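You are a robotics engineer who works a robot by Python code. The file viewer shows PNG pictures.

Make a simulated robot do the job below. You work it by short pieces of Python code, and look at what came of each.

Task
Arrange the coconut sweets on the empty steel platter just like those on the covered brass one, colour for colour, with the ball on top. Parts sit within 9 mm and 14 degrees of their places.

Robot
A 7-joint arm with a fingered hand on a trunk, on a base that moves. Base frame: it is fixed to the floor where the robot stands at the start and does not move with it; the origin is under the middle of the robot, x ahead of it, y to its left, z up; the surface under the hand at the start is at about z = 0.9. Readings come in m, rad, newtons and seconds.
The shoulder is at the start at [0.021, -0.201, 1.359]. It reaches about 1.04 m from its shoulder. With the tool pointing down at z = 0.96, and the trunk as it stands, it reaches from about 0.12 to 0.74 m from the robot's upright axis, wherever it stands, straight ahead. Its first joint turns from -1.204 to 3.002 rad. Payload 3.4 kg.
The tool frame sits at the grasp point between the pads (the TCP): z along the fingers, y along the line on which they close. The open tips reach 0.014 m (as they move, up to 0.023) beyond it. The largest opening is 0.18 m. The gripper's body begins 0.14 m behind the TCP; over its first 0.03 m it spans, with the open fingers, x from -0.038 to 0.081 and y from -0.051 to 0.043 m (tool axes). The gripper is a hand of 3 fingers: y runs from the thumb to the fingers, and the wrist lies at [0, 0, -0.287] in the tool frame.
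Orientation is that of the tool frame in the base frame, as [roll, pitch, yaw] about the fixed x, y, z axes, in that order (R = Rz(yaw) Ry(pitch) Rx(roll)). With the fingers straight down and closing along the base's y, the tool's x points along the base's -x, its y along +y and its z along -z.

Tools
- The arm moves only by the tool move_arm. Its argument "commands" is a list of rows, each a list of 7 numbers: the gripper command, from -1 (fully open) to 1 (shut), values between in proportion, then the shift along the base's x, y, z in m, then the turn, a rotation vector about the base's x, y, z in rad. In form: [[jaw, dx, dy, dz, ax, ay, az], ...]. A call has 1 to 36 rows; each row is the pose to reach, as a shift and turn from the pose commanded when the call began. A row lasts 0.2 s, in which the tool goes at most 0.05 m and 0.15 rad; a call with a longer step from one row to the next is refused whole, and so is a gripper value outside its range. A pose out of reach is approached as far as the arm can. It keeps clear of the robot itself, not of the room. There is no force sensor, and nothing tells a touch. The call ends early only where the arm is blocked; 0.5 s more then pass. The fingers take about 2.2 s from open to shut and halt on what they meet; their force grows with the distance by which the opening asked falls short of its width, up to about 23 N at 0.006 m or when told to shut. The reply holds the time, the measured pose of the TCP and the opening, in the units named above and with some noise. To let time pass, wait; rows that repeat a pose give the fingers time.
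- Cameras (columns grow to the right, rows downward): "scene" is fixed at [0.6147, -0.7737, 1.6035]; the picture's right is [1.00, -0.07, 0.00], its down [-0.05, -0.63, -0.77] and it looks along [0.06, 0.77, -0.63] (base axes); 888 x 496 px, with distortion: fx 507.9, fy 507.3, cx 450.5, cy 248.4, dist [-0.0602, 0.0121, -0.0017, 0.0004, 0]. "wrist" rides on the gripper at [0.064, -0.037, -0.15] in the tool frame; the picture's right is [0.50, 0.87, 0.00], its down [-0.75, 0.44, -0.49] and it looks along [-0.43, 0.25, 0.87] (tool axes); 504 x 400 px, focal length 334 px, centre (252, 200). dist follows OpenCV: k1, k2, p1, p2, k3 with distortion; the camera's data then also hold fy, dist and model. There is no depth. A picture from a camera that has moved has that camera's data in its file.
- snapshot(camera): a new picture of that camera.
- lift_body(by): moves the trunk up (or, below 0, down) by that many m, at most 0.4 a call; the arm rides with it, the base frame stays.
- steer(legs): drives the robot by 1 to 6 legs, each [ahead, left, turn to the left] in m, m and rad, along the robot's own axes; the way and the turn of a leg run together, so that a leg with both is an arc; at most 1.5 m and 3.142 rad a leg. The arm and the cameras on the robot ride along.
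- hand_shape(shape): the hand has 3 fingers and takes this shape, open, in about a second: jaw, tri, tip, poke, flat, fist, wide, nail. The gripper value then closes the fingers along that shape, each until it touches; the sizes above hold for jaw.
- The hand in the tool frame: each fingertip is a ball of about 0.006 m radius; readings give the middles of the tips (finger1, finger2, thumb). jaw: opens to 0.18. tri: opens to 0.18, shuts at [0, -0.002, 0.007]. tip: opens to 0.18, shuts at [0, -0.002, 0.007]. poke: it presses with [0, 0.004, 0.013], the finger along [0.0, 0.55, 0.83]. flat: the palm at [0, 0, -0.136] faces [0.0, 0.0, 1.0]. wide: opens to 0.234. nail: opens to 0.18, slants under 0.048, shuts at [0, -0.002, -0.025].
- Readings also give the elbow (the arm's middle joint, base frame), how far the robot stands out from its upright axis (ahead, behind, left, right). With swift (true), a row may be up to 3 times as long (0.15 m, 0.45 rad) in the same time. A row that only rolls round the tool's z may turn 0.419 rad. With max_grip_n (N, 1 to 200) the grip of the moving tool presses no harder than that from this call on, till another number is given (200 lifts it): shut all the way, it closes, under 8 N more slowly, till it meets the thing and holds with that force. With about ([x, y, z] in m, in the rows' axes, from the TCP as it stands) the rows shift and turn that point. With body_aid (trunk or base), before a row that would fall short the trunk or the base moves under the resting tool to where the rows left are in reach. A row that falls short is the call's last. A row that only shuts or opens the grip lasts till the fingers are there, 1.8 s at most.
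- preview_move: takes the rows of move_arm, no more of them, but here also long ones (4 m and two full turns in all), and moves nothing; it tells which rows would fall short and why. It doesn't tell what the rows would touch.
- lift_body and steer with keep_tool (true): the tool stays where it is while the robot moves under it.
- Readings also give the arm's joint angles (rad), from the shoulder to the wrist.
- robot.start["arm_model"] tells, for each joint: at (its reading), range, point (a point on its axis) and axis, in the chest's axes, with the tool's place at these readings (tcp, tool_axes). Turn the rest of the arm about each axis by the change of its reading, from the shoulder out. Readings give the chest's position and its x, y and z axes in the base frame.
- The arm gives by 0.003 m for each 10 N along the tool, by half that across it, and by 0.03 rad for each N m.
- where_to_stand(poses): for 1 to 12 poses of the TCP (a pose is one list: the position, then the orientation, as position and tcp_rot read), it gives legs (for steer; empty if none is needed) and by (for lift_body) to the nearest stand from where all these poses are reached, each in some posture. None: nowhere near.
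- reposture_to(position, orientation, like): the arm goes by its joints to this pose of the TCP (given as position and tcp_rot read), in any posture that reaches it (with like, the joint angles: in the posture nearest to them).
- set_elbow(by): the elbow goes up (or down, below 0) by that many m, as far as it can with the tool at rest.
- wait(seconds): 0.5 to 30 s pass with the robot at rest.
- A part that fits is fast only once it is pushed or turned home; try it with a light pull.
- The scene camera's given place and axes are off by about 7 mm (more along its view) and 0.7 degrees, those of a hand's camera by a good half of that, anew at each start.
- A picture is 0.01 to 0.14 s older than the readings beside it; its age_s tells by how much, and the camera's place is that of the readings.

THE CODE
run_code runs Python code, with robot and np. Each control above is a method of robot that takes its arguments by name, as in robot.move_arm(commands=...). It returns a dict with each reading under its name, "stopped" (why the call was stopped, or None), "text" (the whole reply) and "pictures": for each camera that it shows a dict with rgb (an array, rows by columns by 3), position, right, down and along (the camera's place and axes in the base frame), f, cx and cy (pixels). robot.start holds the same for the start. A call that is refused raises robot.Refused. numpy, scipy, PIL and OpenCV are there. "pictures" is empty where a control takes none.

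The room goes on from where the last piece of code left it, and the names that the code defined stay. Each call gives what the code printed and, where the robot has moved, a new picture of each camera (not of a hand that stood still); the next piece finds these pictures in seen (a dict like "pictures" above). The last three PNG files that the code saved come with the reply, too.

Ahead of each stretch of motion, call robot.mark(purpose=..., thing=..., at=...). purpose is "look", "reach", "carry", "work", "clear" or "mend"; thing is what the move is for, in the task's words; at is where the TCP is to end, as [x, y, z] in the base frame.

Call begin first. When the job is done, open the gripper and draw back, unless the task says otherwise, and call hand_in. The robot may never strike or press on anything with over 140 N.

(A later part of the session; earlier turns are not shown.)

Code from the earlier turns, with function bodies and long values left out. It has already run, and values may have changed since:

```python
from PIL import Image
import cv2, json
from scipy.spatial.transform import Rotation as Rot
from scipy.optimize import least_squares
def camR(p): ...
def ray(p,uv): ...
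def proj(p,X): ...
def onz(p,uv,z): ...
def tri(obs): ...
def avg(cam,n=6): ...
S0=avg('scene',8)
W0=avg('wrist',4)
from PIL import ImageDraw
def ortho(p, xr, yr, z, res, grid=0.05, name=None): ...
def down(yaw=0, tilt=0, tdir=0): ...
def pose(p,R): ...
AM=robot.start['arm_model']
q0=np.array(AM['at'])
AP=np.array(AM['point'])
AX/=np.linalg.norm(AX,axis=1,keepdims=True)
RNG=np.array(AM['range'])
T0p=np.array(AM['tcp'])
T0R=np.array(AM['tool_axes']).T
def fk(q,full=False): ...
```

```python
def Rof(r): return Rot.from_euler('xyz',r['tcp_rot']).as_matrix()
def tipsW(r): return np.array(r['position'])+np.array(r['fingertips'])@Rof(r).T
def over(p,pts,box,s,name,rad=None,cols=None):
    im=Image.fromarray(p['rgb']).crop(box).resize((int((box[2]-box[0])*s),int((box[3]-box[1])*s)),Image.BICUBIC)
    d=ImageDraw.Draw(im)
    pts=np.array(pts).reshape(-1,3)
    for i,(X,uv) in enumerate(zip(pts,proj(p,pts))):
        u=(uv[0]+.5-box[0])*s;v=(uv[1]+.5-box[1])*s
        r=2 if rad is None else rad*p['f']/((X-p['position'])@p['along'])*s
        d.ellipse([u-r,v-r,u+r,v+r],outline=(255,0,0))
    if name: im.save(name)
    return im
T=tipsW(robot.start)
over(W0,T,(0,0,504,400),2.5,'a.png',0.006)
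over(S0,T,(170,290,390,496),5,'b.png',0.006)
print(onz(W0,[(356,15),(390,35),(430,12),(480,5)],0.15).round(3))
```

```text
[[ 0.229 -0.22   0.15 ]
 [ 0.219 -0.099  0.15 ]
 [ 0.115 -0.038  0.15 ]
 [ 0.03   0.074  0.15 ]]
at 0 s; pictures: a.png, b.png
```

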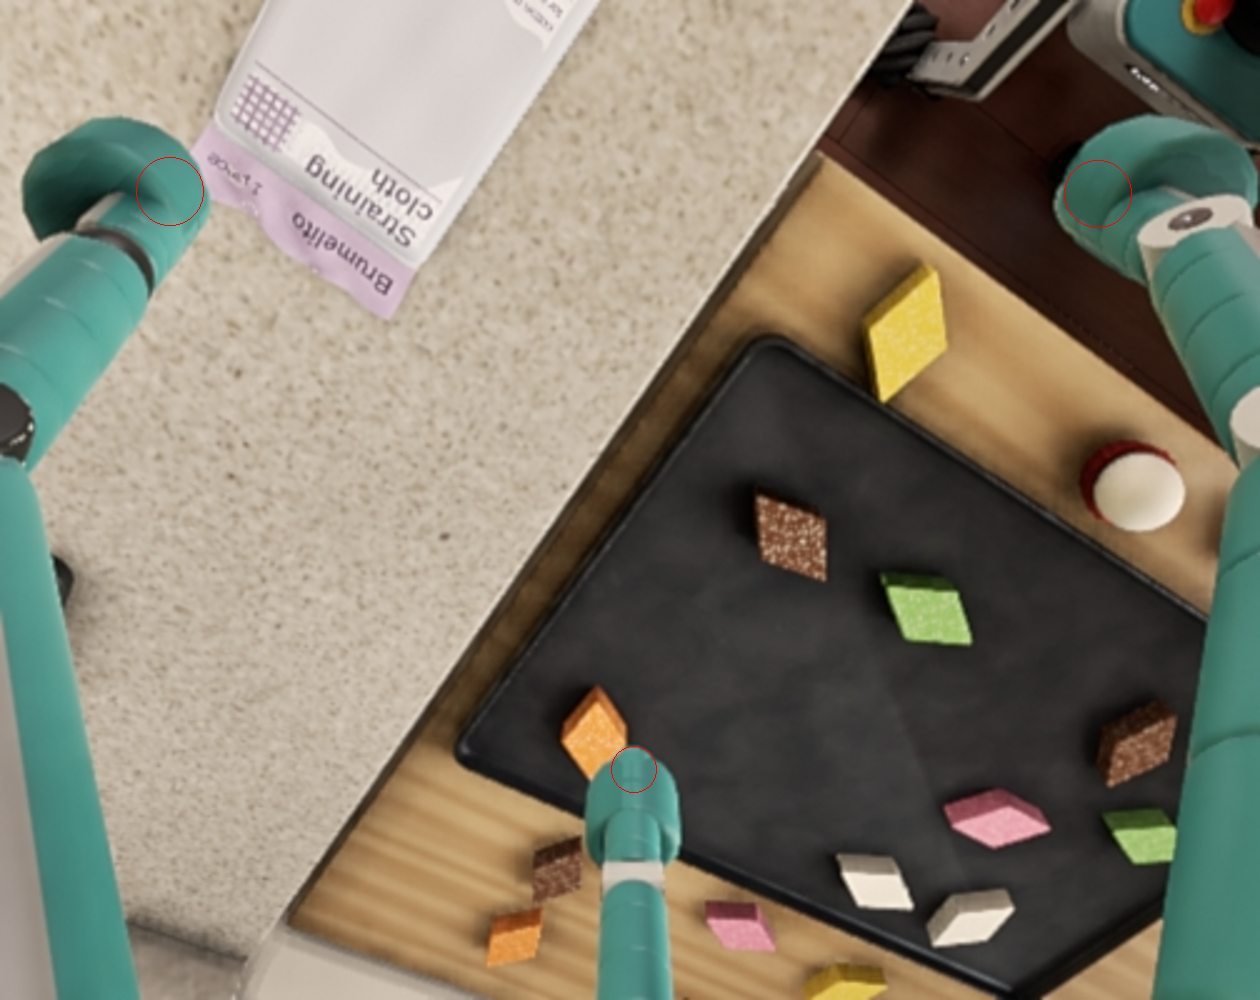

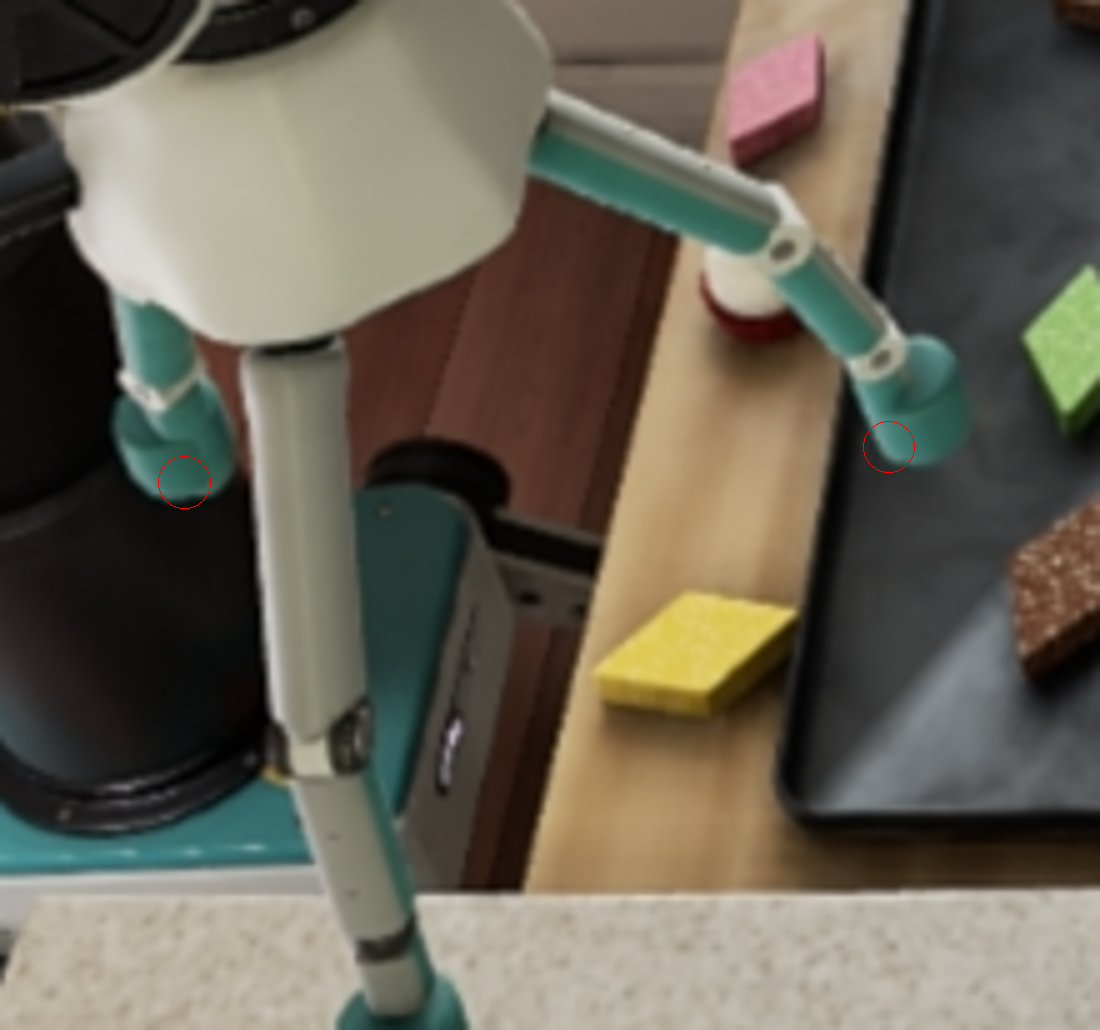

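```python
import time
def rv(axis,a):
    x,y,z=axis;c=np.cos(a);s=np.sin(a);C=1-c
    return np.array([[c+x*x*C,x*y*C-z*s,x*z*C+y*s],[y*x*C+z*s,c+y*y*C,y*z*C-x*s],[z*x*C-y*s,z*y*C+x*s,c+z*z*C]])
def fk(q,full=False):
    R=np.eye(3);t=np.zeros(3);pts=np.zeros((7,3));axs=np.zeros((7,3))
    for i in range(7):
        pts[i]=R@AP[i]+t;axs[i]=R@AX[i]
        Ri=rv(AX[i],q[i]-q0[i]);t=t+R@(AP[i]-Ri@AP[i]);R=R@Ri
    if full: return R@T0p+t,R@T0R,pts,axs
    return R@T0p+t,R@T0R
def ik(p,R,q,it=60,m=0.05,qb=None):
    q=np.array(q,float)
    for k in range(it):
        pp,RR,pts,axs=fk(q,True)
        e=np.r_[p-pp,0.3*Rot.from_matrix(R@RR.T).as_rotvec()]
        if np.linalg.norm(e)<3e-4: break
        J=np.r_[np.cross(axs,pp-pts).T,0.3*axs.T]
        act=np.ones(7)
        for _ in range(3):
            Ja=J*act
            dq=Ja.T@np.linalg.solve(Ja@Ja.T+1e-4*np.eye(6),e)
            bad=((q<=RNG[:,0]+m+1e-6)&(dq<0))|((q>=RNG[:,1]-m-1e-6)&(dq>0))
            if not bad.any():break
            act[bad]=0
        dq*=min(1,0.3/np.abs(dq).max())
        q=np.clip(q+dq,RNG[:,0]+m,RNG[:,1]-m)
    return q,np.linalg.norm(e),pts
tg={'plat':(0.59,0.385,0),'platF':(0.62,0.47,0),'platN':(0.5,0.35,0),'w3':(0.985,0.09,.17),'o3':(0.98,-0.08,.17),'o2':(0.937,-0.26,.1),'b3':(0.85,-0.27,0),'g3':(0.885,0.11,0),'o1':(0.72,-0.31,0),'b1':(0.537,-0.29,0),'y1':(0.415,-0.305,0),'ball':(0.42,-0.14,0),'pN':(0.415,-0.05,0),'yN':(0.42,0.17,0),'b2':(0.555,0,0)}
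def test(bx,by,th,cz):
    Rb=rv([0,0,1],th);c=np.array([bx,by,cz]);out=[]
    for k,(x,y,t) in tg.items():
        best=None
        for yaw in(th,th-1.05):
            R=down(yaw,t,0);p=np.array([x,y,0.875])
            q=q0.copy();p0,R0=fk(q)
            pc=Rb.T@(p-c);Rc=Rb.T@R
            for s in np.linspace(0.2,1,5):
                Rs=Rot.from_rotvec(s*Rot.from_matrix(Rc@R0.T).as_rotvec()).as_matrix()@R0
                q,e,pts=ik(p0+(pc-p0)*s,Rs,q,25)
            if best is None or e<best[1]: best=(q,e,Rb@pts[3]+c)
            if e<1e-3:break
        print('  ',k,best[0].round(2),round(best[1],3),best[2].round(2))
t=time.time()
for st in [(0.09,0.04,1.53,1.25),(0.09,0.04,1.53,1.36)]:
    print(st);test(*st)
print(time.time()-t)
```

```text
(0.09, 0.04, 1.53, 1.25)
   plat [-0.03  1.73 -0.36  1.79 -1.49  1.16  1.74] 0.0 [0.67 0.07 1.3 ]
   platF [-0.78  1.93  0.24  1.49 -1.22  1.04  1.58] 0.0 [0.65 0.16 1.33]
   platN [-0.07  1.74 -0.31  2.05 -1.59  1.15  2.04] 0.0 [0.67 0.07 1.31]
   w3 [ 0.84  1.94 -1.78  0.99 -0.83  0.88  0.4 ] 0.0 [ 0.65 -0.05  1.32]
   o3 [ 1.22  2.16 -2.09  0.94 -0.89  0.93  0.13] 0.0 [ 0.61 -0.15  1.3 ]
   o2 [ 1.47  2.34 -2.17  0.68 -0.96  1.14 -0.23] 0.0 [ 0.57 -0.21  1.26]
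   b3 [ 1.21  2.45 -2.3   1.03 -0.71  1.01 -0.23] 0.0 [ 0.54 -0.23  1.33]
   g3 [ 0.77  2.03 -1.7   1.25 -0.85  0.95  0.52] 0.0 [ 0.64 -0.07  1.35]
   o1 [-0.77  1.69 -2.05  1.77  1.54  1.24 -1.67] 0.0 [0.67 0.04 1.28]
   b1 [-0.41  1.68 -2.4   1.89 -1.57 -1.23  1.32] 0.0 [0.67 0.02 1.28]
   y1 [ 0.46  2.52 -2.52  2.3  -2.81 -0.09  2.09] 0.065 [ 0.52 -0.12  1.51]
   ball [-0.01  2.02 -2.52  2.45 -1.41 -0.84  0.78] 0.0 [0.64 0.01 1.4 ]
   pN [ 0.26  2.33 -2.3   2.46 -1.5  -0.29  0.97] 0.043 [ 0.57 -0.05  1.49]
   yN [-0.33  2.33 -0.65  2.46 -1.67  0.37  2.33] 0.031 [0.58 0.14 1.48]
   b2 [ 0.58  2.52 -1.92  2.33 -1.43  0.36  1.13] 0.0 [ 0.52 -0.13  1.49]
(0.09, 0.04, 1.53, 1.36)
   plat [-0.88  1.81  0.15  1.67 -1.45  0.82  1.75] 0.0 [0.66 0.13 1.4 ]
   platF [-1.1   2.1   0.15  1.4  -0.95  0.69  1.45] 0.0 [0.62 0.23 1.43]
   platN [-0.9   1.87  0.16  1.93 -1.65  0.79  2.12] 0.0 [0.65 0.15 1.41]
   w3 [ 0.83  1.74 -2.12  0.9  -0.44  0.67  0.21] 0.0 [ 0.67 -0.    1.38]
   o3 [ 1.53  2.04 -2.52  0.8  -0.75  0.79  0.04] 0.0 [ 0.63 -0.12  1.34]
   o2 [ 1.77  2.26 -2.52  0.47 -0.85  1.04 -0.34] 0.0 [ 0.58 -0.18  1.29]
   b3 [ 1.55  2.41 -2.42  0.85 -0.91  0.98 -0.21] 0.0 [ 0.54 -0.23  1.34]
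   g3 [ 0.74  1.83 -1.93  1.15 -0.61  0.73  0.39] 0.0 [ 0.66 -0.02  1.41]
   o1 [ 1.27  2.52 -2.52  1.28 -0.83  0.74 -0.13] 0.037 [ 0.51 -0.25  1.43]
   b1 [ 0.68  2.27 -2.52  2.01 -2.81 -0.08  2.26] 0.048 [ 0.58 -0.13  1.53]
   y1 [ 0.65  2.52 -2.52  2.34 -2.81  0.15  2.1 ] 0.115 [ 0.51 -0.16  1.59]
   ball [ 0.96  2.52 -2.52  2.41 -2.52  0.42  1.82] 0.024 [ 0.51 -0.22  1.51]
   pN [ 1.21  2.52 -2.49  2.46 -2.42  0.68  1.77] 0.011 [ 0.51 -0.25  1.45]
   yN [-0.03  1.71 -0.86  2.44 -2.23  0.92  2.6 ] 0.0 [0.67 0.06 1.39]
   b2 [ 0.51  2.11 -1.9   2.22 -2.17  0.28  2.02] 0.0 [ 0.62 -0.06  1.51]
1.8160130977630615
at 0 s; pictures: none, as the robot has not moved
```

```python
for st in [(0.0,0.0,1.2,1.30),(0.0,0.05,1.0,1.30),(0.10,-0.04,1.53,1.24)]:
    print(st);test(*st)
```

```text
(0.0, 0.0, 1.2, 1.3)
   plat [-1.1   2.52  0.04  1.32 -0.47  0.7   1.39] 0.004 [0.5  0.14 1.42]
   platF [-1.1   2.52  0.1   1.24 -0.46  0.69  1.38] 0.06 [0.5  0.14 1.42]
   platN [-1.1   2.32  0.39  1.56 -1.11  0.8   1.92] 0.0 [0.53 0.08 1.4 ]
   w3 [-1.1   2.03 -0.38  0.76 -0.07  0.69  1.55] 0.068 [ 0.57 -0.06  1.34]
   o3 [ 0.74  1.25  0.28  0.08 -2.6   1.22  0.26] 0.012 [ 0.57 -0.09  1.24]
   o2 [ 0.56  1.47 -2.52  0.29  0.46  1.14 -0.1 ] 0.02 [ 0.54 -0.19  1.22]
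   b3 [ 0.91  1.76 -2.16  0.69 -0.38  1.04  0.1 ] 0.0 [ 0.53 -0.24  1.32]
   g3 [-1.1   2.09 -0.4   0.83 -0.02  0.87  1.58] 0.045 [ 0.57 -0.04  1.35]
   o1 [ 1.05  2.15 -2.09  1.26 -0.83  0.84  0.3 ] 0.0 [ 0.44 -0.33  1.38]
   b1 [ 0.97  2.47 -2.12  1.86 -1.18  0.6   0.61] 0.0 [ 0.34 -0.38  1.45]
   y1 [ 0.74  2.52 -2.37  2.13 -1.03  0.19  0.39] 0.0 [ 0.33 -0.35  1.51]
   ball [ 0.48  2.26 -1.72  2.36 -1.91  0.39  1.83] 0.0 [ 0.44 -0.27  1.5 ]
   pN [ 0.33  2.1  -1.33  2.41 -1.95  0.58  2.16] 0.0 [ 0.49 -0.22  1.47]
   yN [-0.76  1.94  0.16  2.14 -1.68  0.9   2.36] 0.0 [ 0.56 -0.07  1.39]
   b2 [ 0.32  2.03 -1.21  2.   -1.41  0.65  1.56] 0.0 [ 0.51 -0.22  1.44]
(0.0, 0.05, 1.0, 1.3)
   plat [-1.1   2.52  0.26  1.41 -0.75  0.71  1.71] 0.031 [0.52 0.09 1.42]
   platF [-1.1   2.52  0.31  1.34 -0.72  0.68  1.67] 0.088 [0.51 0.09 1.42]
   platN [-1.1   2.52  0.36  1.6  -1.01  0.71  2.04] 0.005 [0.51 0.09 1.42]
   w3 [-1.1   2.24 -0.44  0.93  0.1   0.57  1.64] 0.104 [ 0.55 -0.05  1.37]
   o3 [-1.1   1.95 -0.32  0.72 -0.13  0.72  1.53] 0.062 [ 0.55 -0.1   1.35]
   o2 [ 0.76  1.26 -2.52  0.08  0.25  1.26  1.13] 0.076 [ 0.53 -0.18  1.23]
   b3 [ 0.48  1.53 -1.37  0.43 -0.74  1.21  0.3 ] 0.0 [ 0.51 -0.22  1.26]
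   g3 [-1.1   2.25 -0.36  0.91 -0.03  0.78  0.72] 0.081 [ 0.55 -0.04  1.37]
   o1 [ 0.8   1.95 -1.85  1.18 -0.74  0.85  0.42] 0.0 [ 0.43 -0.31  1.38]
   b1 [ 0.85  2.29 -1.97  1.8  -1.1   0.6   0.72] 0.0 [ 0.33 -0.36  1.45]
   y1 [ 0.88  2.49 -2.15  2.05 -1.31  0.47  0.78] 0.0 [ 0.26 -0.37  1.47]
   ball [ 0.43  2.2  -1.57  2.3  -1.77  0.43  1.79] 0.0 [ 0.4  -0.29  1.49]
   pN [ 0.27  2.05 -1.18  2.37 -1.87  0.65  2.16] 0.0 [ 0.45 -0.26  1.45]
   yN [-0.9   2.14  0.27  2.14 -1.63  0.79  2.5 ] 0.0 [ 0.54 -0.05  1.41]
   b2 [ 0.18  1.93 -0.94  1.96 -1.46  0.76  1.71] 0.0 [ 0.48 -0.24  1.42]
(0.1, -0.04, 1.53, 1.24)
   plat [-0.73  1.95  0.23  1.6  -1.26  1.04  1.7 ] 0.0 [0.65 0.08 1.33]
   platF [-1.02  2.13  0.39  1.27 -1.01  1.03  1.49] 0.0 [0.62 0.15 1.33]
   platN [-0.69  2.    0.21  1.87 -1.36  0.99  2.  ] 0.0 [0.65 0.08 1.35]
   w3 [ 0.66  1.86 -1.5   0.98 -0.94  0.94  0.56] 0.0 [ 0.67 -0.09  1.31]
   o3 [ 1.04  2.1  -1.94  1.07 -0.9   0.88  0.31] 0.0 [ 0.63 -0.2   1.32]
   o2 [ 1.31  2.35 -2.09  0.97 -0.97  1.04  0.  ] 0.0 [ 0.58 -0.29  1.29]
   b3 [ 1.24  2.5  -2.07  1.23 -1.02  1.05  0.08] 0.0 [ 0.53 -0.32  1.32]
   g3 [ 0.63  1.95 -1.45  1.23 -0.92  1.01  0.68] 0.0 [ 0.66 -0.11  1.34]
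   o1 [ 0.61  2.47 -2.47  1.82  0.1   0.46 -0.75] 0.0 [ 0.54 -0.23  1.47]
   b1 [ 0.17  2.25 -2.43  2.12 -1.98 -0.54  1.46] 0.0 [ 0.6  -0.1   1.46]
   y1 [ 0.45  2.52 -2.52  2.35 -2.49 -0.13  1.76] 0.036 [ 0.53 -0.19  1.5 ]
   ball [ 0.18  2.3  -2.32  2.46 -1.57 -0.39  1.02] 0.044 [ 0.59 -0.11  1.47]
   pN [ 0.65  2.44 -1.96  2.46 -1.57  0.4   1.32] 0.074 [ 0.56 -0.22  1.45]
   yN [ 0.16  1.8  -0.57  2.45 -1.74  1.14  2.4 ] 0.0 [ 0.67 -0.03  1.32]
   b2 [ 0.62  2.42 -1.63  2.37 -1.54  0.58  1.49] 0.0 [ 0.56 -0.2   1.46]
at 0 s; pictures: none, as the robot has not moved
```

```python
st=robot.start
def prev(poses,r0,jaw=-1):
    p0=np.array(r0['position']);R0=Rof(r0)
    rows=[[jaw,*map(float,np.array(p)-p0),*map(float,Rot.from_matrix(R@R0.T).as_rotvec())] for p,R in poses]
    return robot.preview_move(commands=rows)
def torobot(p,R,bx,by,th,dz):
    Rb=rv([0,0,1],th);return Rb.T@(np.array(p)-[bx,by,0])+[0,0,dz],Rb.T@R
stand=(0,0,1.2,0.08)
seq=[(0.62,0.36,1.0),(0.415,-0.05,0.875),(0.6,0.45,0.875),(0.744,0.02,0.875),(0.6,0.45,0.875),(0.415,-0.305,0.875),(0.6,0.45,0.875)]
r=prev([torobot(p,down(0.9),*stand) for p in seq],st);print(r)
```

```text
{'stopped': None, 'text': 'every row is in reach\nfingertips at the last pose, as now bent (base frame): [[0.57, -0.325, 0.949], [0.729, -0.374, 0.949], [0.607, -0.487, 0.949]]', 'every row is in reach': '', 'fingertips at the last pose, as now bent (base frame)': [[0.57, -0.325, 0.949], [0.729, -0.374, 0.949], [0.607, -0.487, 0.949]], 'pictures': {}}
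at 0 s; pictures: scene, wrist
```

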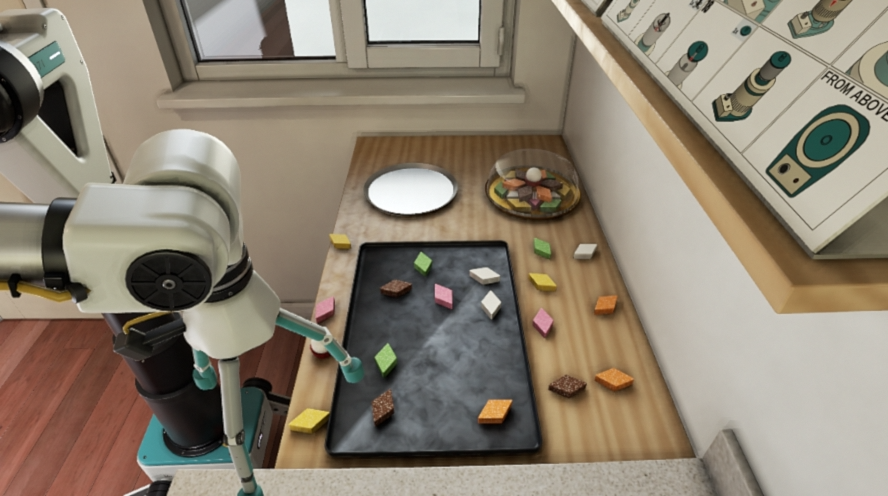

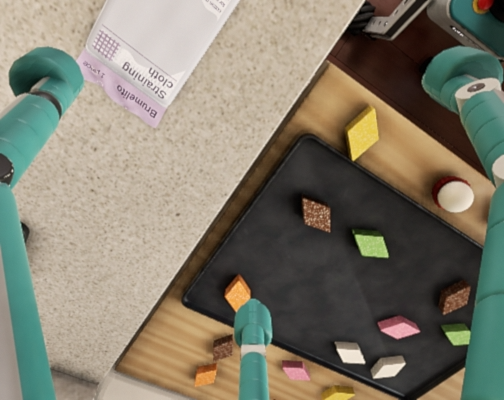

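```python
LOG=[];PICS=[('S0',S0),('W0',W0)]
def arc(dx,dy,th,th0):
    # body-frame leg that gives the world shift (dx,dy) while turning by th from heading th0
    k=1 if abs(th)<1e-6 else (th/2)/np.sin(th/2)
    v=rv([0,0,1],-(th0+th/2))@np.array([dx,dy,0])*k
    return [float(v[0]),float(v[1]),float(th)]
leg=arc(-0.05,0.04,1.25,0);print(leg)
robot.mark(purpose='look',thing='the sweets on the covered brass platter',at=[0.515,0.31,1.11])
cur=robot.steer(legs=[leg]);print(cur['text'])
```

```text
[-0.018313477359373796, 0.06590078188749904, 1.25]
time_s: 3.7
position: [0.5139, 0.3149, 1.1133]
tcp_rot: [3.141, -0.002, -1.885]
gripper_width: 0.1799
shape: jaw
fingertips: [[0.083, 0.0478, 0.0071], [-0.0828, 0.0483, 0.007], [0.0005, -0.0956, 0.0073]]
joint angles: [-0.372, 1.948, 0.187, 1.731, -1.253, 1.318, 1.798]
elbow: [0.5141, -0.0315, 1.4827]
trunk travel left (down, up): [-0.464, 0.078]
robot x, y, heading: [-0.0541, 0.0382, 1.262]
stands out: [0.528, 0.28, 0.267, 0.64]
chest position: [-0.0415, 0.0413, 1.3584]
chest axes: [[0.3082, 0.9513, -0.005], [-0.9513, 0.3083, 0.0059], [0.0072, 0.0029, 1.0]]
at 4 s; pictures: scene, wrist
```

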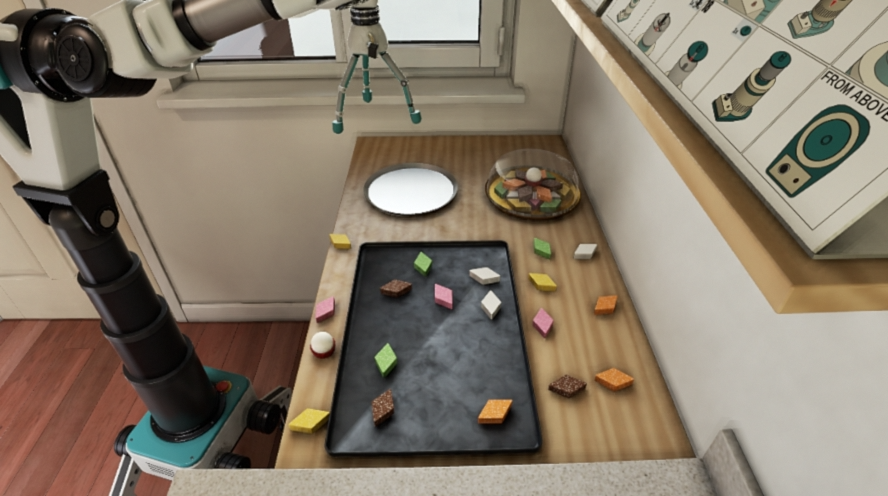

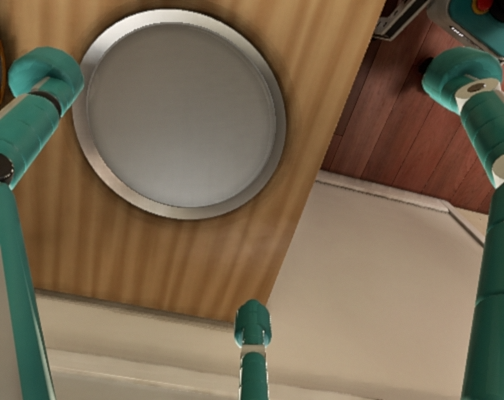

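```python
def grab(tag,n=3,scene=True):
    W=avg('wrist',n);W['r']=cur;PICS.append(('W'+tag,W))
    if scene:
        S=avg('scene',n);S['r']=cur;PICS.append(('S'+tag,S));return W,S
    return W
W0['r']=robot.start;S0['r']=robot.start
W1,S1=grab('1',5)
# nominal mount
Rt=Rof(robot.start);CP=Rt.T@(W0['position']-np.array(robot.start['position']));CR=Rt.T@camR(W0)
print(CP,CR, Rof(cur).T@(W1['position']-np.array(cur['position'])))
def camat(p,R):
    Rc=R@CR;return dict(position=np.array(p)+R@CP,right=Rc[:,0],down=Rc[:,1],along=Rc[:,2],f=334.4,cx=252.,cy=200.)
def qfor(p,R,r=None,dz=0):
    r=r or cur
    c=np.array(r['chest position'])+[0,0,dz];Rb=np.array(r['chest axes']).T
    q=np.array(r['joint angles']);p0,R0=fk(q);pc=Rb.T@(np.array(p)-c);Rc=Rb.T@R
    for s in np.linspace(0.2,1,5):
        Rs=Rot.from_rotvec(s*Rot.from_matrix(Rc@R0.T).as_rotvec()).as_matrix()@R0
        q,e,pts=ik(p0+(pc-p0)*s,Rs,q,25)
    return q.round(2),round(e,4),(Rb@pts[3]+c).round(2)
ring=[[0.912+0.1*np.cos(a),0.35+0.1*np.sin(a),0.875] for a in np.arange(6)*np.pi/3]+[[0.912,0.35,0.89]]
for p,R in [((0.83,0.31,1.01),down(0.6,0.3,0.1)),((0.85,0.32,1.01),down(1.25,0.35,0.0)),((0.84,0.33,1.01),down(2.3,0.5,0.2)),((0.82,0.30,1.0),down(0.3,0.2,0.3))]:
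    c=camat(p,R);print(c['position'].round(3),c['along'].round(2),'wrist',(np.array(p)-0.287*R[:,2]).round(3),qfor(p,R,dz=-0.08));print(proj(c,ring).round(0).tolist())
    print((np.array(p)+np.array(cur['fingertips'])@R.T).round(3).tolist())
Image.fromarray(W1['rgb']).resize((1260,1000),Image.BICUBIC).save('a.png')
```

```text
[ 0.06309078 -0.03763924 -0.14970341] [[ 0.50127691 -0.754398   -0.42373528]
 [ 0.86529829  0.43501912  0.24886397]
 [-0.0034794  -0.49143931  0.87092892]] [ 0.06367986 -0.03817127 -0.15089559]
[0.757 0.239 1.142] [ 0.45  0.47 -0.76] wrist [0.746 0.302 1.284] (array([-0.85,  2.02,  0.28,  0.9 , -1.14,  1.07,  1.8 ]), np.float64(0.0002), array([0.52, 0.04, 1.37]))
[[156.0, 180.0], [230.0, 230.0], [312.0, 213.0], [332.0, 123.0], [234.0, 46.0], [143.0, 92.0], [227.0, 164.0]]
[[0.741, 0.303, 0.975], [0.871, 0.397, 1.018], [0.884, 0.231, 1.016]]
[0.814 0.248 1.156] [ 0.2   0.48 -0.85] wrist [0.752 0.32  1.28 ] (array([-0.96,  2.07,  0.34,  0.81, -1.15,  1.07,  1.14]), np.float64(0.0002), array([0.52, 0.06, 1.36]))
[[140.0, 106.0], [176.0, 198.0], [262.0, 231.0], [338.0, 170.0], [312.0, 49.0], [196.0, 20.0], [226.0, 140.0]]
[[0.785, 0.256, 0.979], [0.834, 0.414, 0.997], [0.938, 0.289, 1.034]]
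[0.832 0.292 1.172] [-0.01  0.24 -0.97] wrist [0.705 0.303 1.262] (array([-0.77,  1.97,  0.31,  1.08, -1.46,  0.93,  0.36]), np.float64(0.0003), array([0.52, 0.02, 1.37]))
[[218.0, -0.0], [149.0, 85.0], [176.0, 185.0], [274.0, 214.0], [358.0, 133.0], [328.0, 17.0], [242.0, 104.0]]
[[0.863, 0.237, 1.004], [0.762, 0.362, 0.964], [0.905, 0.392, 1.043]]
[0.744 0.237 1.134] [ 0.49  0.41 -0.77] wrist [0.766 0.283 1.281] (array([-0.88,  2.  ,  0.27,  0.84, -1.  ,  1.12,  1.98]), np.float64(0.0), array([0.52, 0.03, 1.36]))
[[170.0, 231.0], [254.0, 254.0], [326.0, 214.0], [315.0, 126.0], [198.0, 87.0], [130.0, 156.0], [229.0, 196.0]]
[[0.73, 0.322, 0.977], [0.885, 0.371, 1.01], [0.849, 0.209, 0.993]]
at 4 s; pictures: a.png
```

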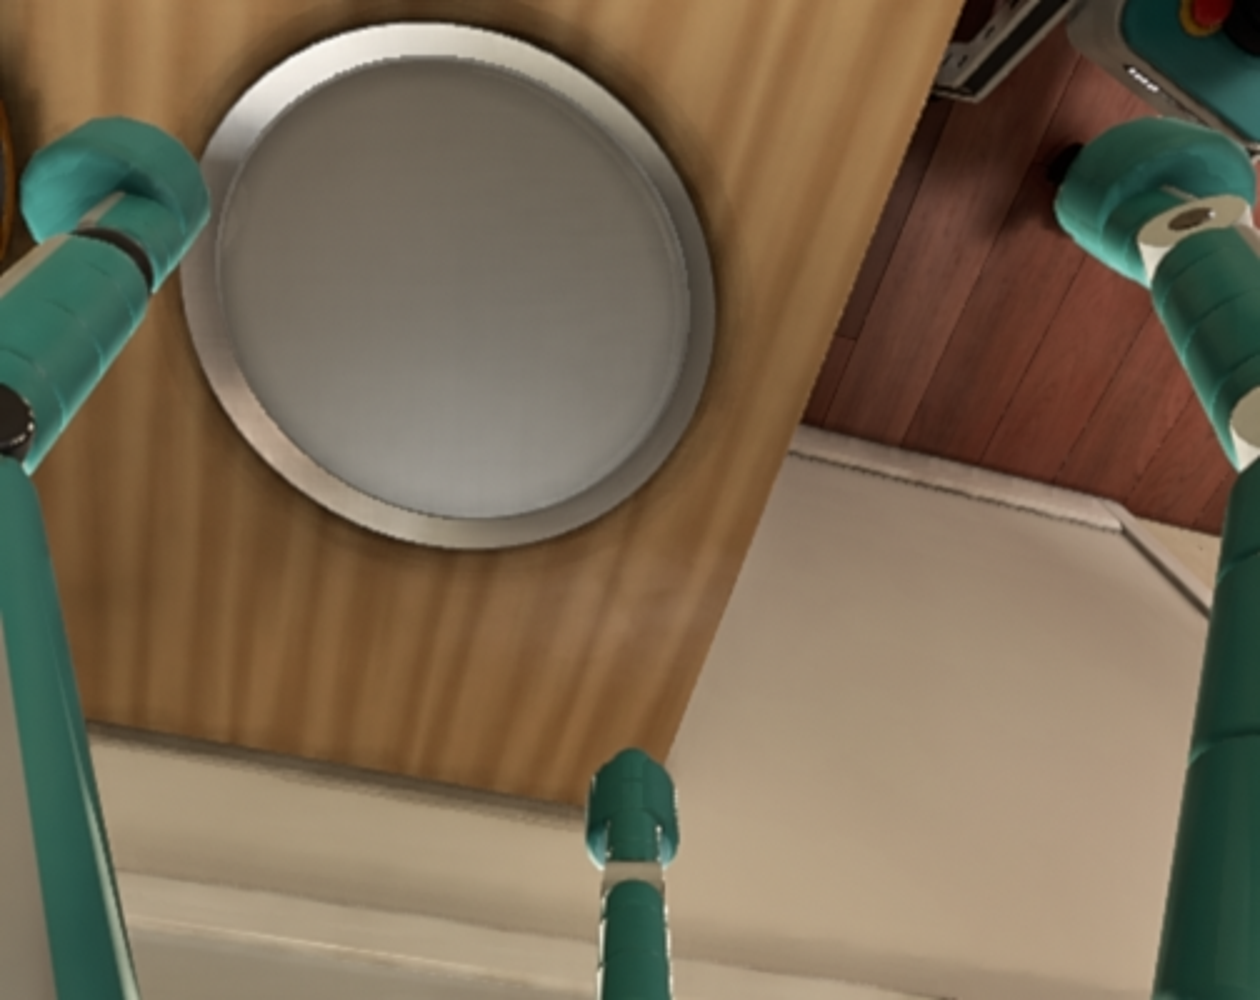

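```python
from scipy.spatial.transform import Slerp
def jaw_for(w): return float(np.clip(1-2*w/0.18,-1,1))
JAW=-1.0
def rows_for(wps,r=None,jaw0=None,vmax=0.045,wmax=0.135):
    # wps: list of (p,R,jaw[,step]) ; straight segments from the measured pose
    r=r or cur
    p0=np.array(r['position']);R0=Rof(r);j=JAW if jaw0 is None else jaw0
    pa,Ra=p0,R0;rows=[]
    for w in wps:
        pb=np.array(w[0],float);Rb=w[1];jb=w[2];st=w[3] if len(w)>3 else vmax
        d=Rot.from_matrix(Rb@Ra.T).as_rotvec()
        n=max(1,int(np.ceil(max(np.linalg.norm(pb-pa)/st,np.linalg.norm(d)/wmax)-1e-6)))
        for k in range(1,n+1):
            s=k/n;R=Rot.from_rotvec(d*s).as_matrix()@Ra
            rows.append([float(j+(jb-j)*s),*map(float,pa+(pb-pa)*s-p0),*map(float,Rot.from_matrix(R@R0.T).as_rotvec())])
        pa,Ra,j=pb,Rb,jb
    return rows
def brief(r):
    print('t',r['time_s'],'stop',r['stopped'],'p',r['position'],'rot',r['tcp_rot'],'w',r['gripper_width'],'q',r['joint angles'],'elb',r['elbow'])
    print('  tips',r['fingertips'])
def run(rows,check=True,**kw):
    global cur,JAW
    if check:
        pv=robot.preview_move(commands=rows)
        if 'every row is in reach' not in pv['text']:
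            print('PREVIEW',pv['text']);raise RuntimeError('reach')
    cur=robot.move_arm(commands=rows,**kw);JAW=rows[-1][0];brief(cur);LOG.append(cur)
    if cur['stopped']: print(cur['text'])
    return cur
p=(0.855,0.33,1.015);R=down(1.5,0.4,0.1)
c=camat(p,R);print(c['position'].round(3),'wrist',(np.array(p)-0.287*R[:,2]).round(3),qfor(p,R,dz=-0.06));print(proj(c,ring).round(0).tolist());print((np.array(p)+np.array(cur['fingertips'])@R.T).round(3).tolist())
robot.mark(purpose='look',thing='the sweets on the covered brass platter',at=list(p))
cur=robot.lift_body(by=-0.06);print(cur['text'])
run(rows_for([(p,R,-1)]))
W2,S2=grab('2',5)
Image.fromarray(W2['rgb']).crop((100,0,400,280)).resize((1200,1120),Image.BICUBIC).save('a.png')
```

```text
[0.828 0.258 1.163] wrist [0.744 0.319 1.279] (array([-0.97,  2.05,  0.36,  0.85, -1.2 ,  0.98,  0.95]), np.float64(0.0002), array([0.52, 0.06, 1.38]))
[[160.0, 66.0], [173.0, 168.0], [251.0, 221.0], [341.0, 180.0], [348.0, 55.0], [241.0, -5.0], [240.0, 123.0]]
[[0.809, 0.251, 0.985], [0.818, 0.417, 0.995], [0.946, 0.322, 1.045]]
time_s: 5.0
position: [0.515, 0.3155, 1.0542]
tcp_rot: [3.141, 0.0, -1.885]
gripper_width: 0.1799
shape: jaw
fingertips: [[0.083, 0.0478, 0.0071], [-0.0828, 0.0483, 0.007], [0.0005, -0.0956, 0.0073]]
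joint angles: [-0.284, 2.136, -0.061, 1.756, -1.066, 1.126, 1.71]
elbow: [0.4874, -0.0136, 1.4865]
trunk travel left (down, up): [-0.404, 0.138]
robot x, y, heading: [-0.0542, 0.0381, 1.262]
stands out: [0.529, 0.28, 0.267, 0.612]
chest position: [-0.0403, 0.0436, 1.2988]
chest axes: [[0.3085, 0.9511, -0.0155], [-0.9512, 0.3087, 0.0058], [0.0103, 0.0129, 0.9999]]
t 7.1 stop None p [0.8552, 0.3296, 1.0132] rot [-2.754, 0.065, -1.633] w 0.1799 q [-0.853, 2.108, 0.126, 0.92, -1.059, 0.913, 0.955] elb [0.5165, 0.0624, 1.4022]
  tips [[0.083, 0.0478, 0.0071], [-0.0828, 0.0483, 0.007], [0.0005, -0.0956, 0.0073]]
at 7 s; pictures: scene, wrist, a.png
```

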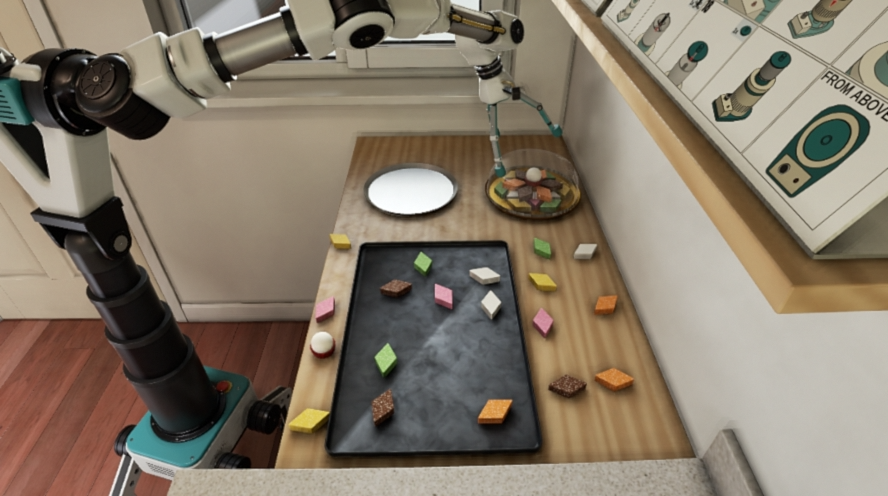

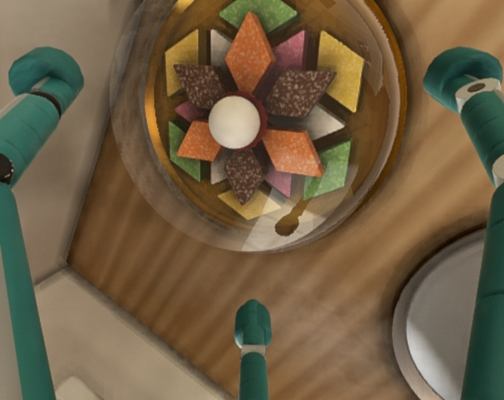

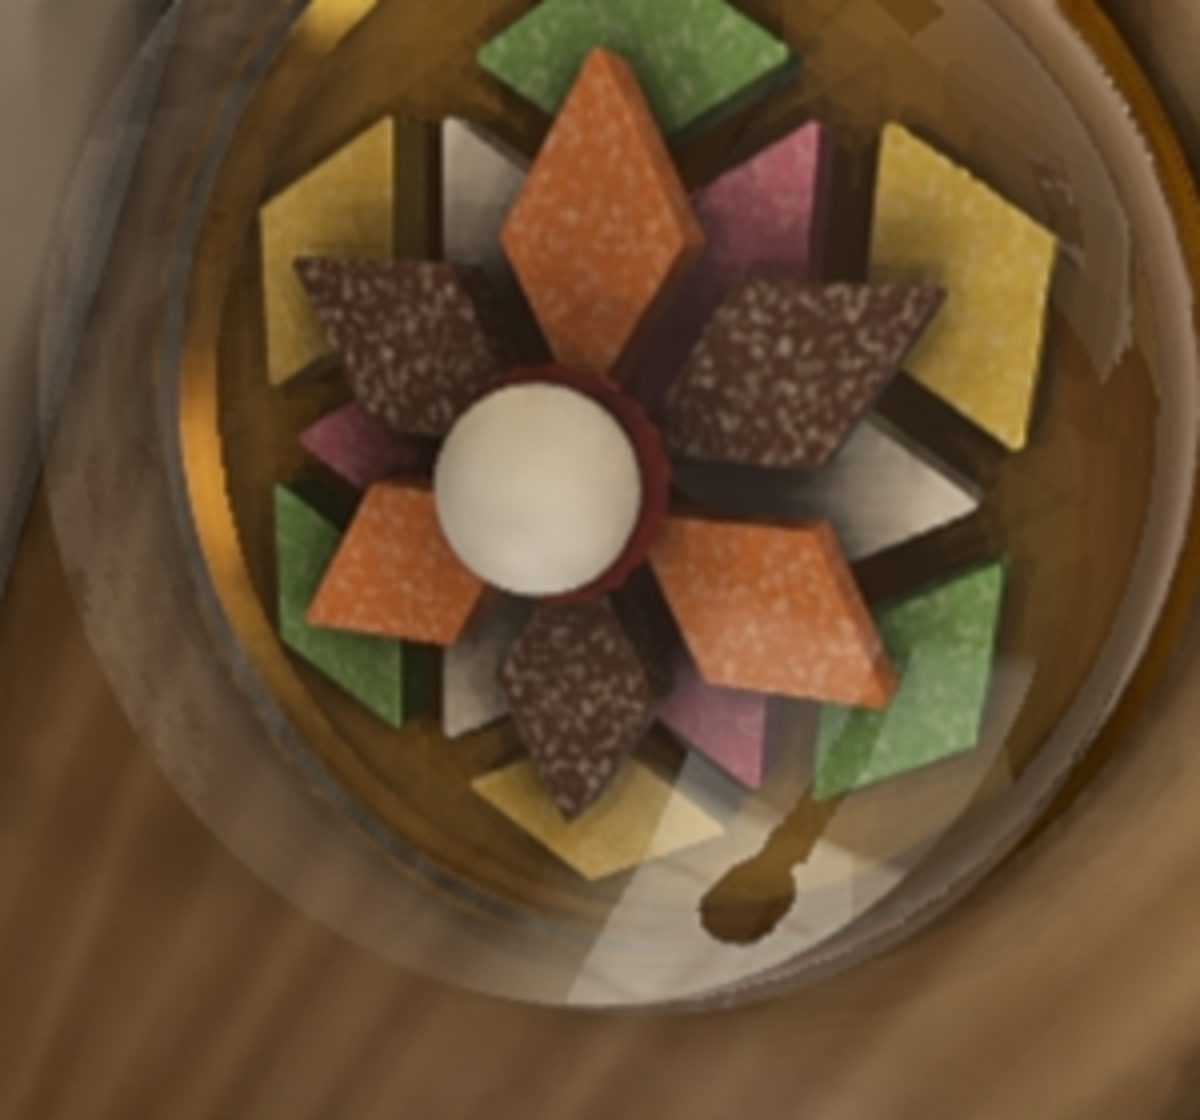

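```python
def z2(u,v,box=(100,0),s=4): return np.array([u/s+box[0]-.5,v/s+box[1]-.5])
# (layer, angle idx deg, corner): corner o=outer tip, i=inner, +/- = ccw/cw side
MO=[('t',297,'o',598,48),('t',297,'+',501,238),('t',297,'-',688,238),
('t',237,'o',935,288),('t',237,'+',738,279),('t',237,'-',812,464),
('t',177,'o',881,709),('t',177,'+',823,521),('t',177,'-',708,684),
('t',117,'o',568,823),('t',117,'-',497,678),('t',117,'+',649,702),
('t',57,'o',306,624),('t',57,'-',373,484),('t',57,'+',449,645),
('t',357,'o',295,258),('t',357,'-',457,264),('t',357,'+',373,428),
('s',327,'o',443,115),('s',267,'o',814,120),('s',207,'o',977,504),('s',147,'o',757,790),('s',87,'o',446,739),('s',27,'o',299,439),
('r',297,'+',476,58),('r',297,'-',790,52),('r',237,'+',886,120),('r',237,'-',1019,452),('r',237,'o',1054,240),
('r',177,'+',1002,560),('r',177,'-',813,800),('r',177,'o',976,745),('r',117,'+',724,832),('r',117,'-',471,784),('r',117,'o',592,880),
('r',57,'+',400,727),('r',57,'-',275,483),('r',57,'o',279,641),('r',357,'+',272,386),('r',357,'-',391,115),('r',357,'o',260,211)]
def mpt(l,ang,c,m):
    t=np.radians(ang)+m['ph'];e=np.array([np.cos(t),np.sin(t)]);n=np.array([-e[1],e[0]])
    r={'s':m['r1'],'r':m['r2'],'t':m['r3']}[l];ra,ta=(m['b'],m['a']) if l=='r' else (m['a'],m['b'])
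    xy=np.array([m['cx'],m['cy']])+r*e+{'o':ra*e,'i':-ra*e,'+':ta*n,'-':-ta*n}[c]
    return np.r_[xy,m['z1']+(m['h'] if l=='t' else 0)]
keys=['cx','cy','ph','a','b','r1','r2','r3','h']
for z1 in(0.870,0.876,0.882):
    def f(x):
        m=dict(zip(keys,x));m['z1']=z1
        return np.concatenate([proj(W2,mpt(l,a,c,m))[0]-z2(u,v) for l,a,c,u,v in MO])
    s=least_squares(f,[.912,.35,0,.033,.019,.045,.078,.048,.014],x_scale=0.01)
    print(z1,dict(zip(keys,s.x.round(4))),np.sqrt(np.mean(s.fun**2)))
m=dict(zip(keys,s.x));m['z1']=z1
print([(o[:3],(1000*(onz(W2,z2(*o[3:]),mpt(*o[:3],m)[2])[0]-mpt(*o[:3],m))[:2]).round(1).tolist()) for o in MO])
ortho(W2,(0.76,1.06),(0.2,0.5),0.876,0.0003,name='a.png')
ortho(W1,(0.44,0.74),(0.235,0.535),0.868,0.0003,name='b.png')
Image.fromarray(S2['rgb']).crop((430,0,620,230)).resize((950,1150),Image.LANCZOS).save('c.png')
```

```text
0.87 {'cx': np.float64(0.9109), 'cy': np.float64(0.3459), 'ph': np.float64(-0.0387), 'a': np.float64(0.0346), 'b': np.float64(0.0206), 'r1': np.float64(0.0484), 'r2': np.float64(0.0836), 'r3': np.float64(0.0483), 'h': np.float64(0.0153)} 0.763708122164088
0.876 {'cx': np.float64(0.9092), 'cy': np.float64(0.3441), 'ph': np.float64(-0.0387), 'a': np.float64(0.0339), 'b': np.float64(0.0201), 'r1': np.float64(0.0474), 'r2': np.float64(0.0819), 'r3': np.float64(0.0474), 'h': np.float64(0.015)} 0.7637081221640891
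0.882 {'cx': np.float64(0.9075), 'cy': np.float64(0.3423), 'ph': np.float64(-0.0387), 'a': np.float64(0.0332), 'b': np.float64(0.0197), 'r1': np.float64(0.0464), 'r2': np.float64(0.0801), 'r3': np.float64(0.0464), 'h': np.float64(0.0147)} 0.7637081221640858
[(('t', 297, 'o'), [-0.4, 0.1]), (('t', 297, '+'), [-0.6, 0.5]), (('t', 297, '-'), [-0.2, -0.8]), (('t', 237, 'o'), [0.9, -0.1]), (('t', 237, '+'), [-0.5, -0.1]), (('t', 237, '-'), [1.7, -0.2]), (('t', 177, 'o'), [0.7, 1.2]), (('t', 177, '+'), [-0.7, -2.9]), (('t', 177, '-'), [-0.5, 0.3]), (('t', 117, 'o'), [0.8, 0.0]), (('t', 117, '-'), [-0.6, 0.2]), (('t', 117, '+'), [1.8, 1.4]), (('t', 57, 'o'), [0.2, 1.3]), (('t', 57, '-'), [0.3, 0.2]), (('t', 57, '+'), [0.9, 0.9]), (('t', 357, 'o'), [-0.5, -0.5]), (('t', 357, '-'), [-0.9, -0.6]), (('t', 357, '+'), [-0.0, 0.1]), (('s', 327, 'o'), [0.3, -0.1]), (('s', 267, 'o'), [0.4, 0.3]), (('s', 207, 'o'), [0.1, -0.2]), (('s', 147, 'o'), [0.0, -0.1]), (('s', 87, 'o'), [-0.0, 0.8]), (('s', 27, 'o'), [-0.6, -0.0]), (('r', 297, '+'), [-0.9, 0.2]), (('r', 297, '-'), [-0.3, -0.3]), (('r', 237, '+'), [-0.1, -0.2]), (('r', 237, '-'), [-0.3, 0.3]), (('r', 237, 'o'), [-0.3, 0.5]), (('r', 177, '+'), [0.4, -1.0]), (('r', 177, '-'), [-0.1, -0.0]), (('r', 177, 'o'), [0.0, 0.0]), (('r', 117, '+'), [0.1, 0.6]), (('r', 117, '-'), [-0.1, 0.3]), (('r', 117, 'o'), [-0.3, 0.0]), (('r', 57, '+'), [0.3, -0.1]), (('r', 57, '-'), [0.4, 0.1]), (('r', 57, 'o'), [0.6, 1.5]), (('r', 357, '+'), [-0.2, -0.1]), (('r', 357, '-'), [-0.3, -0.4]), (('r', 357, 'o'), [-0.2, 0.6])]
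at 7 s; pictures: a.png, b.png, c.png
```

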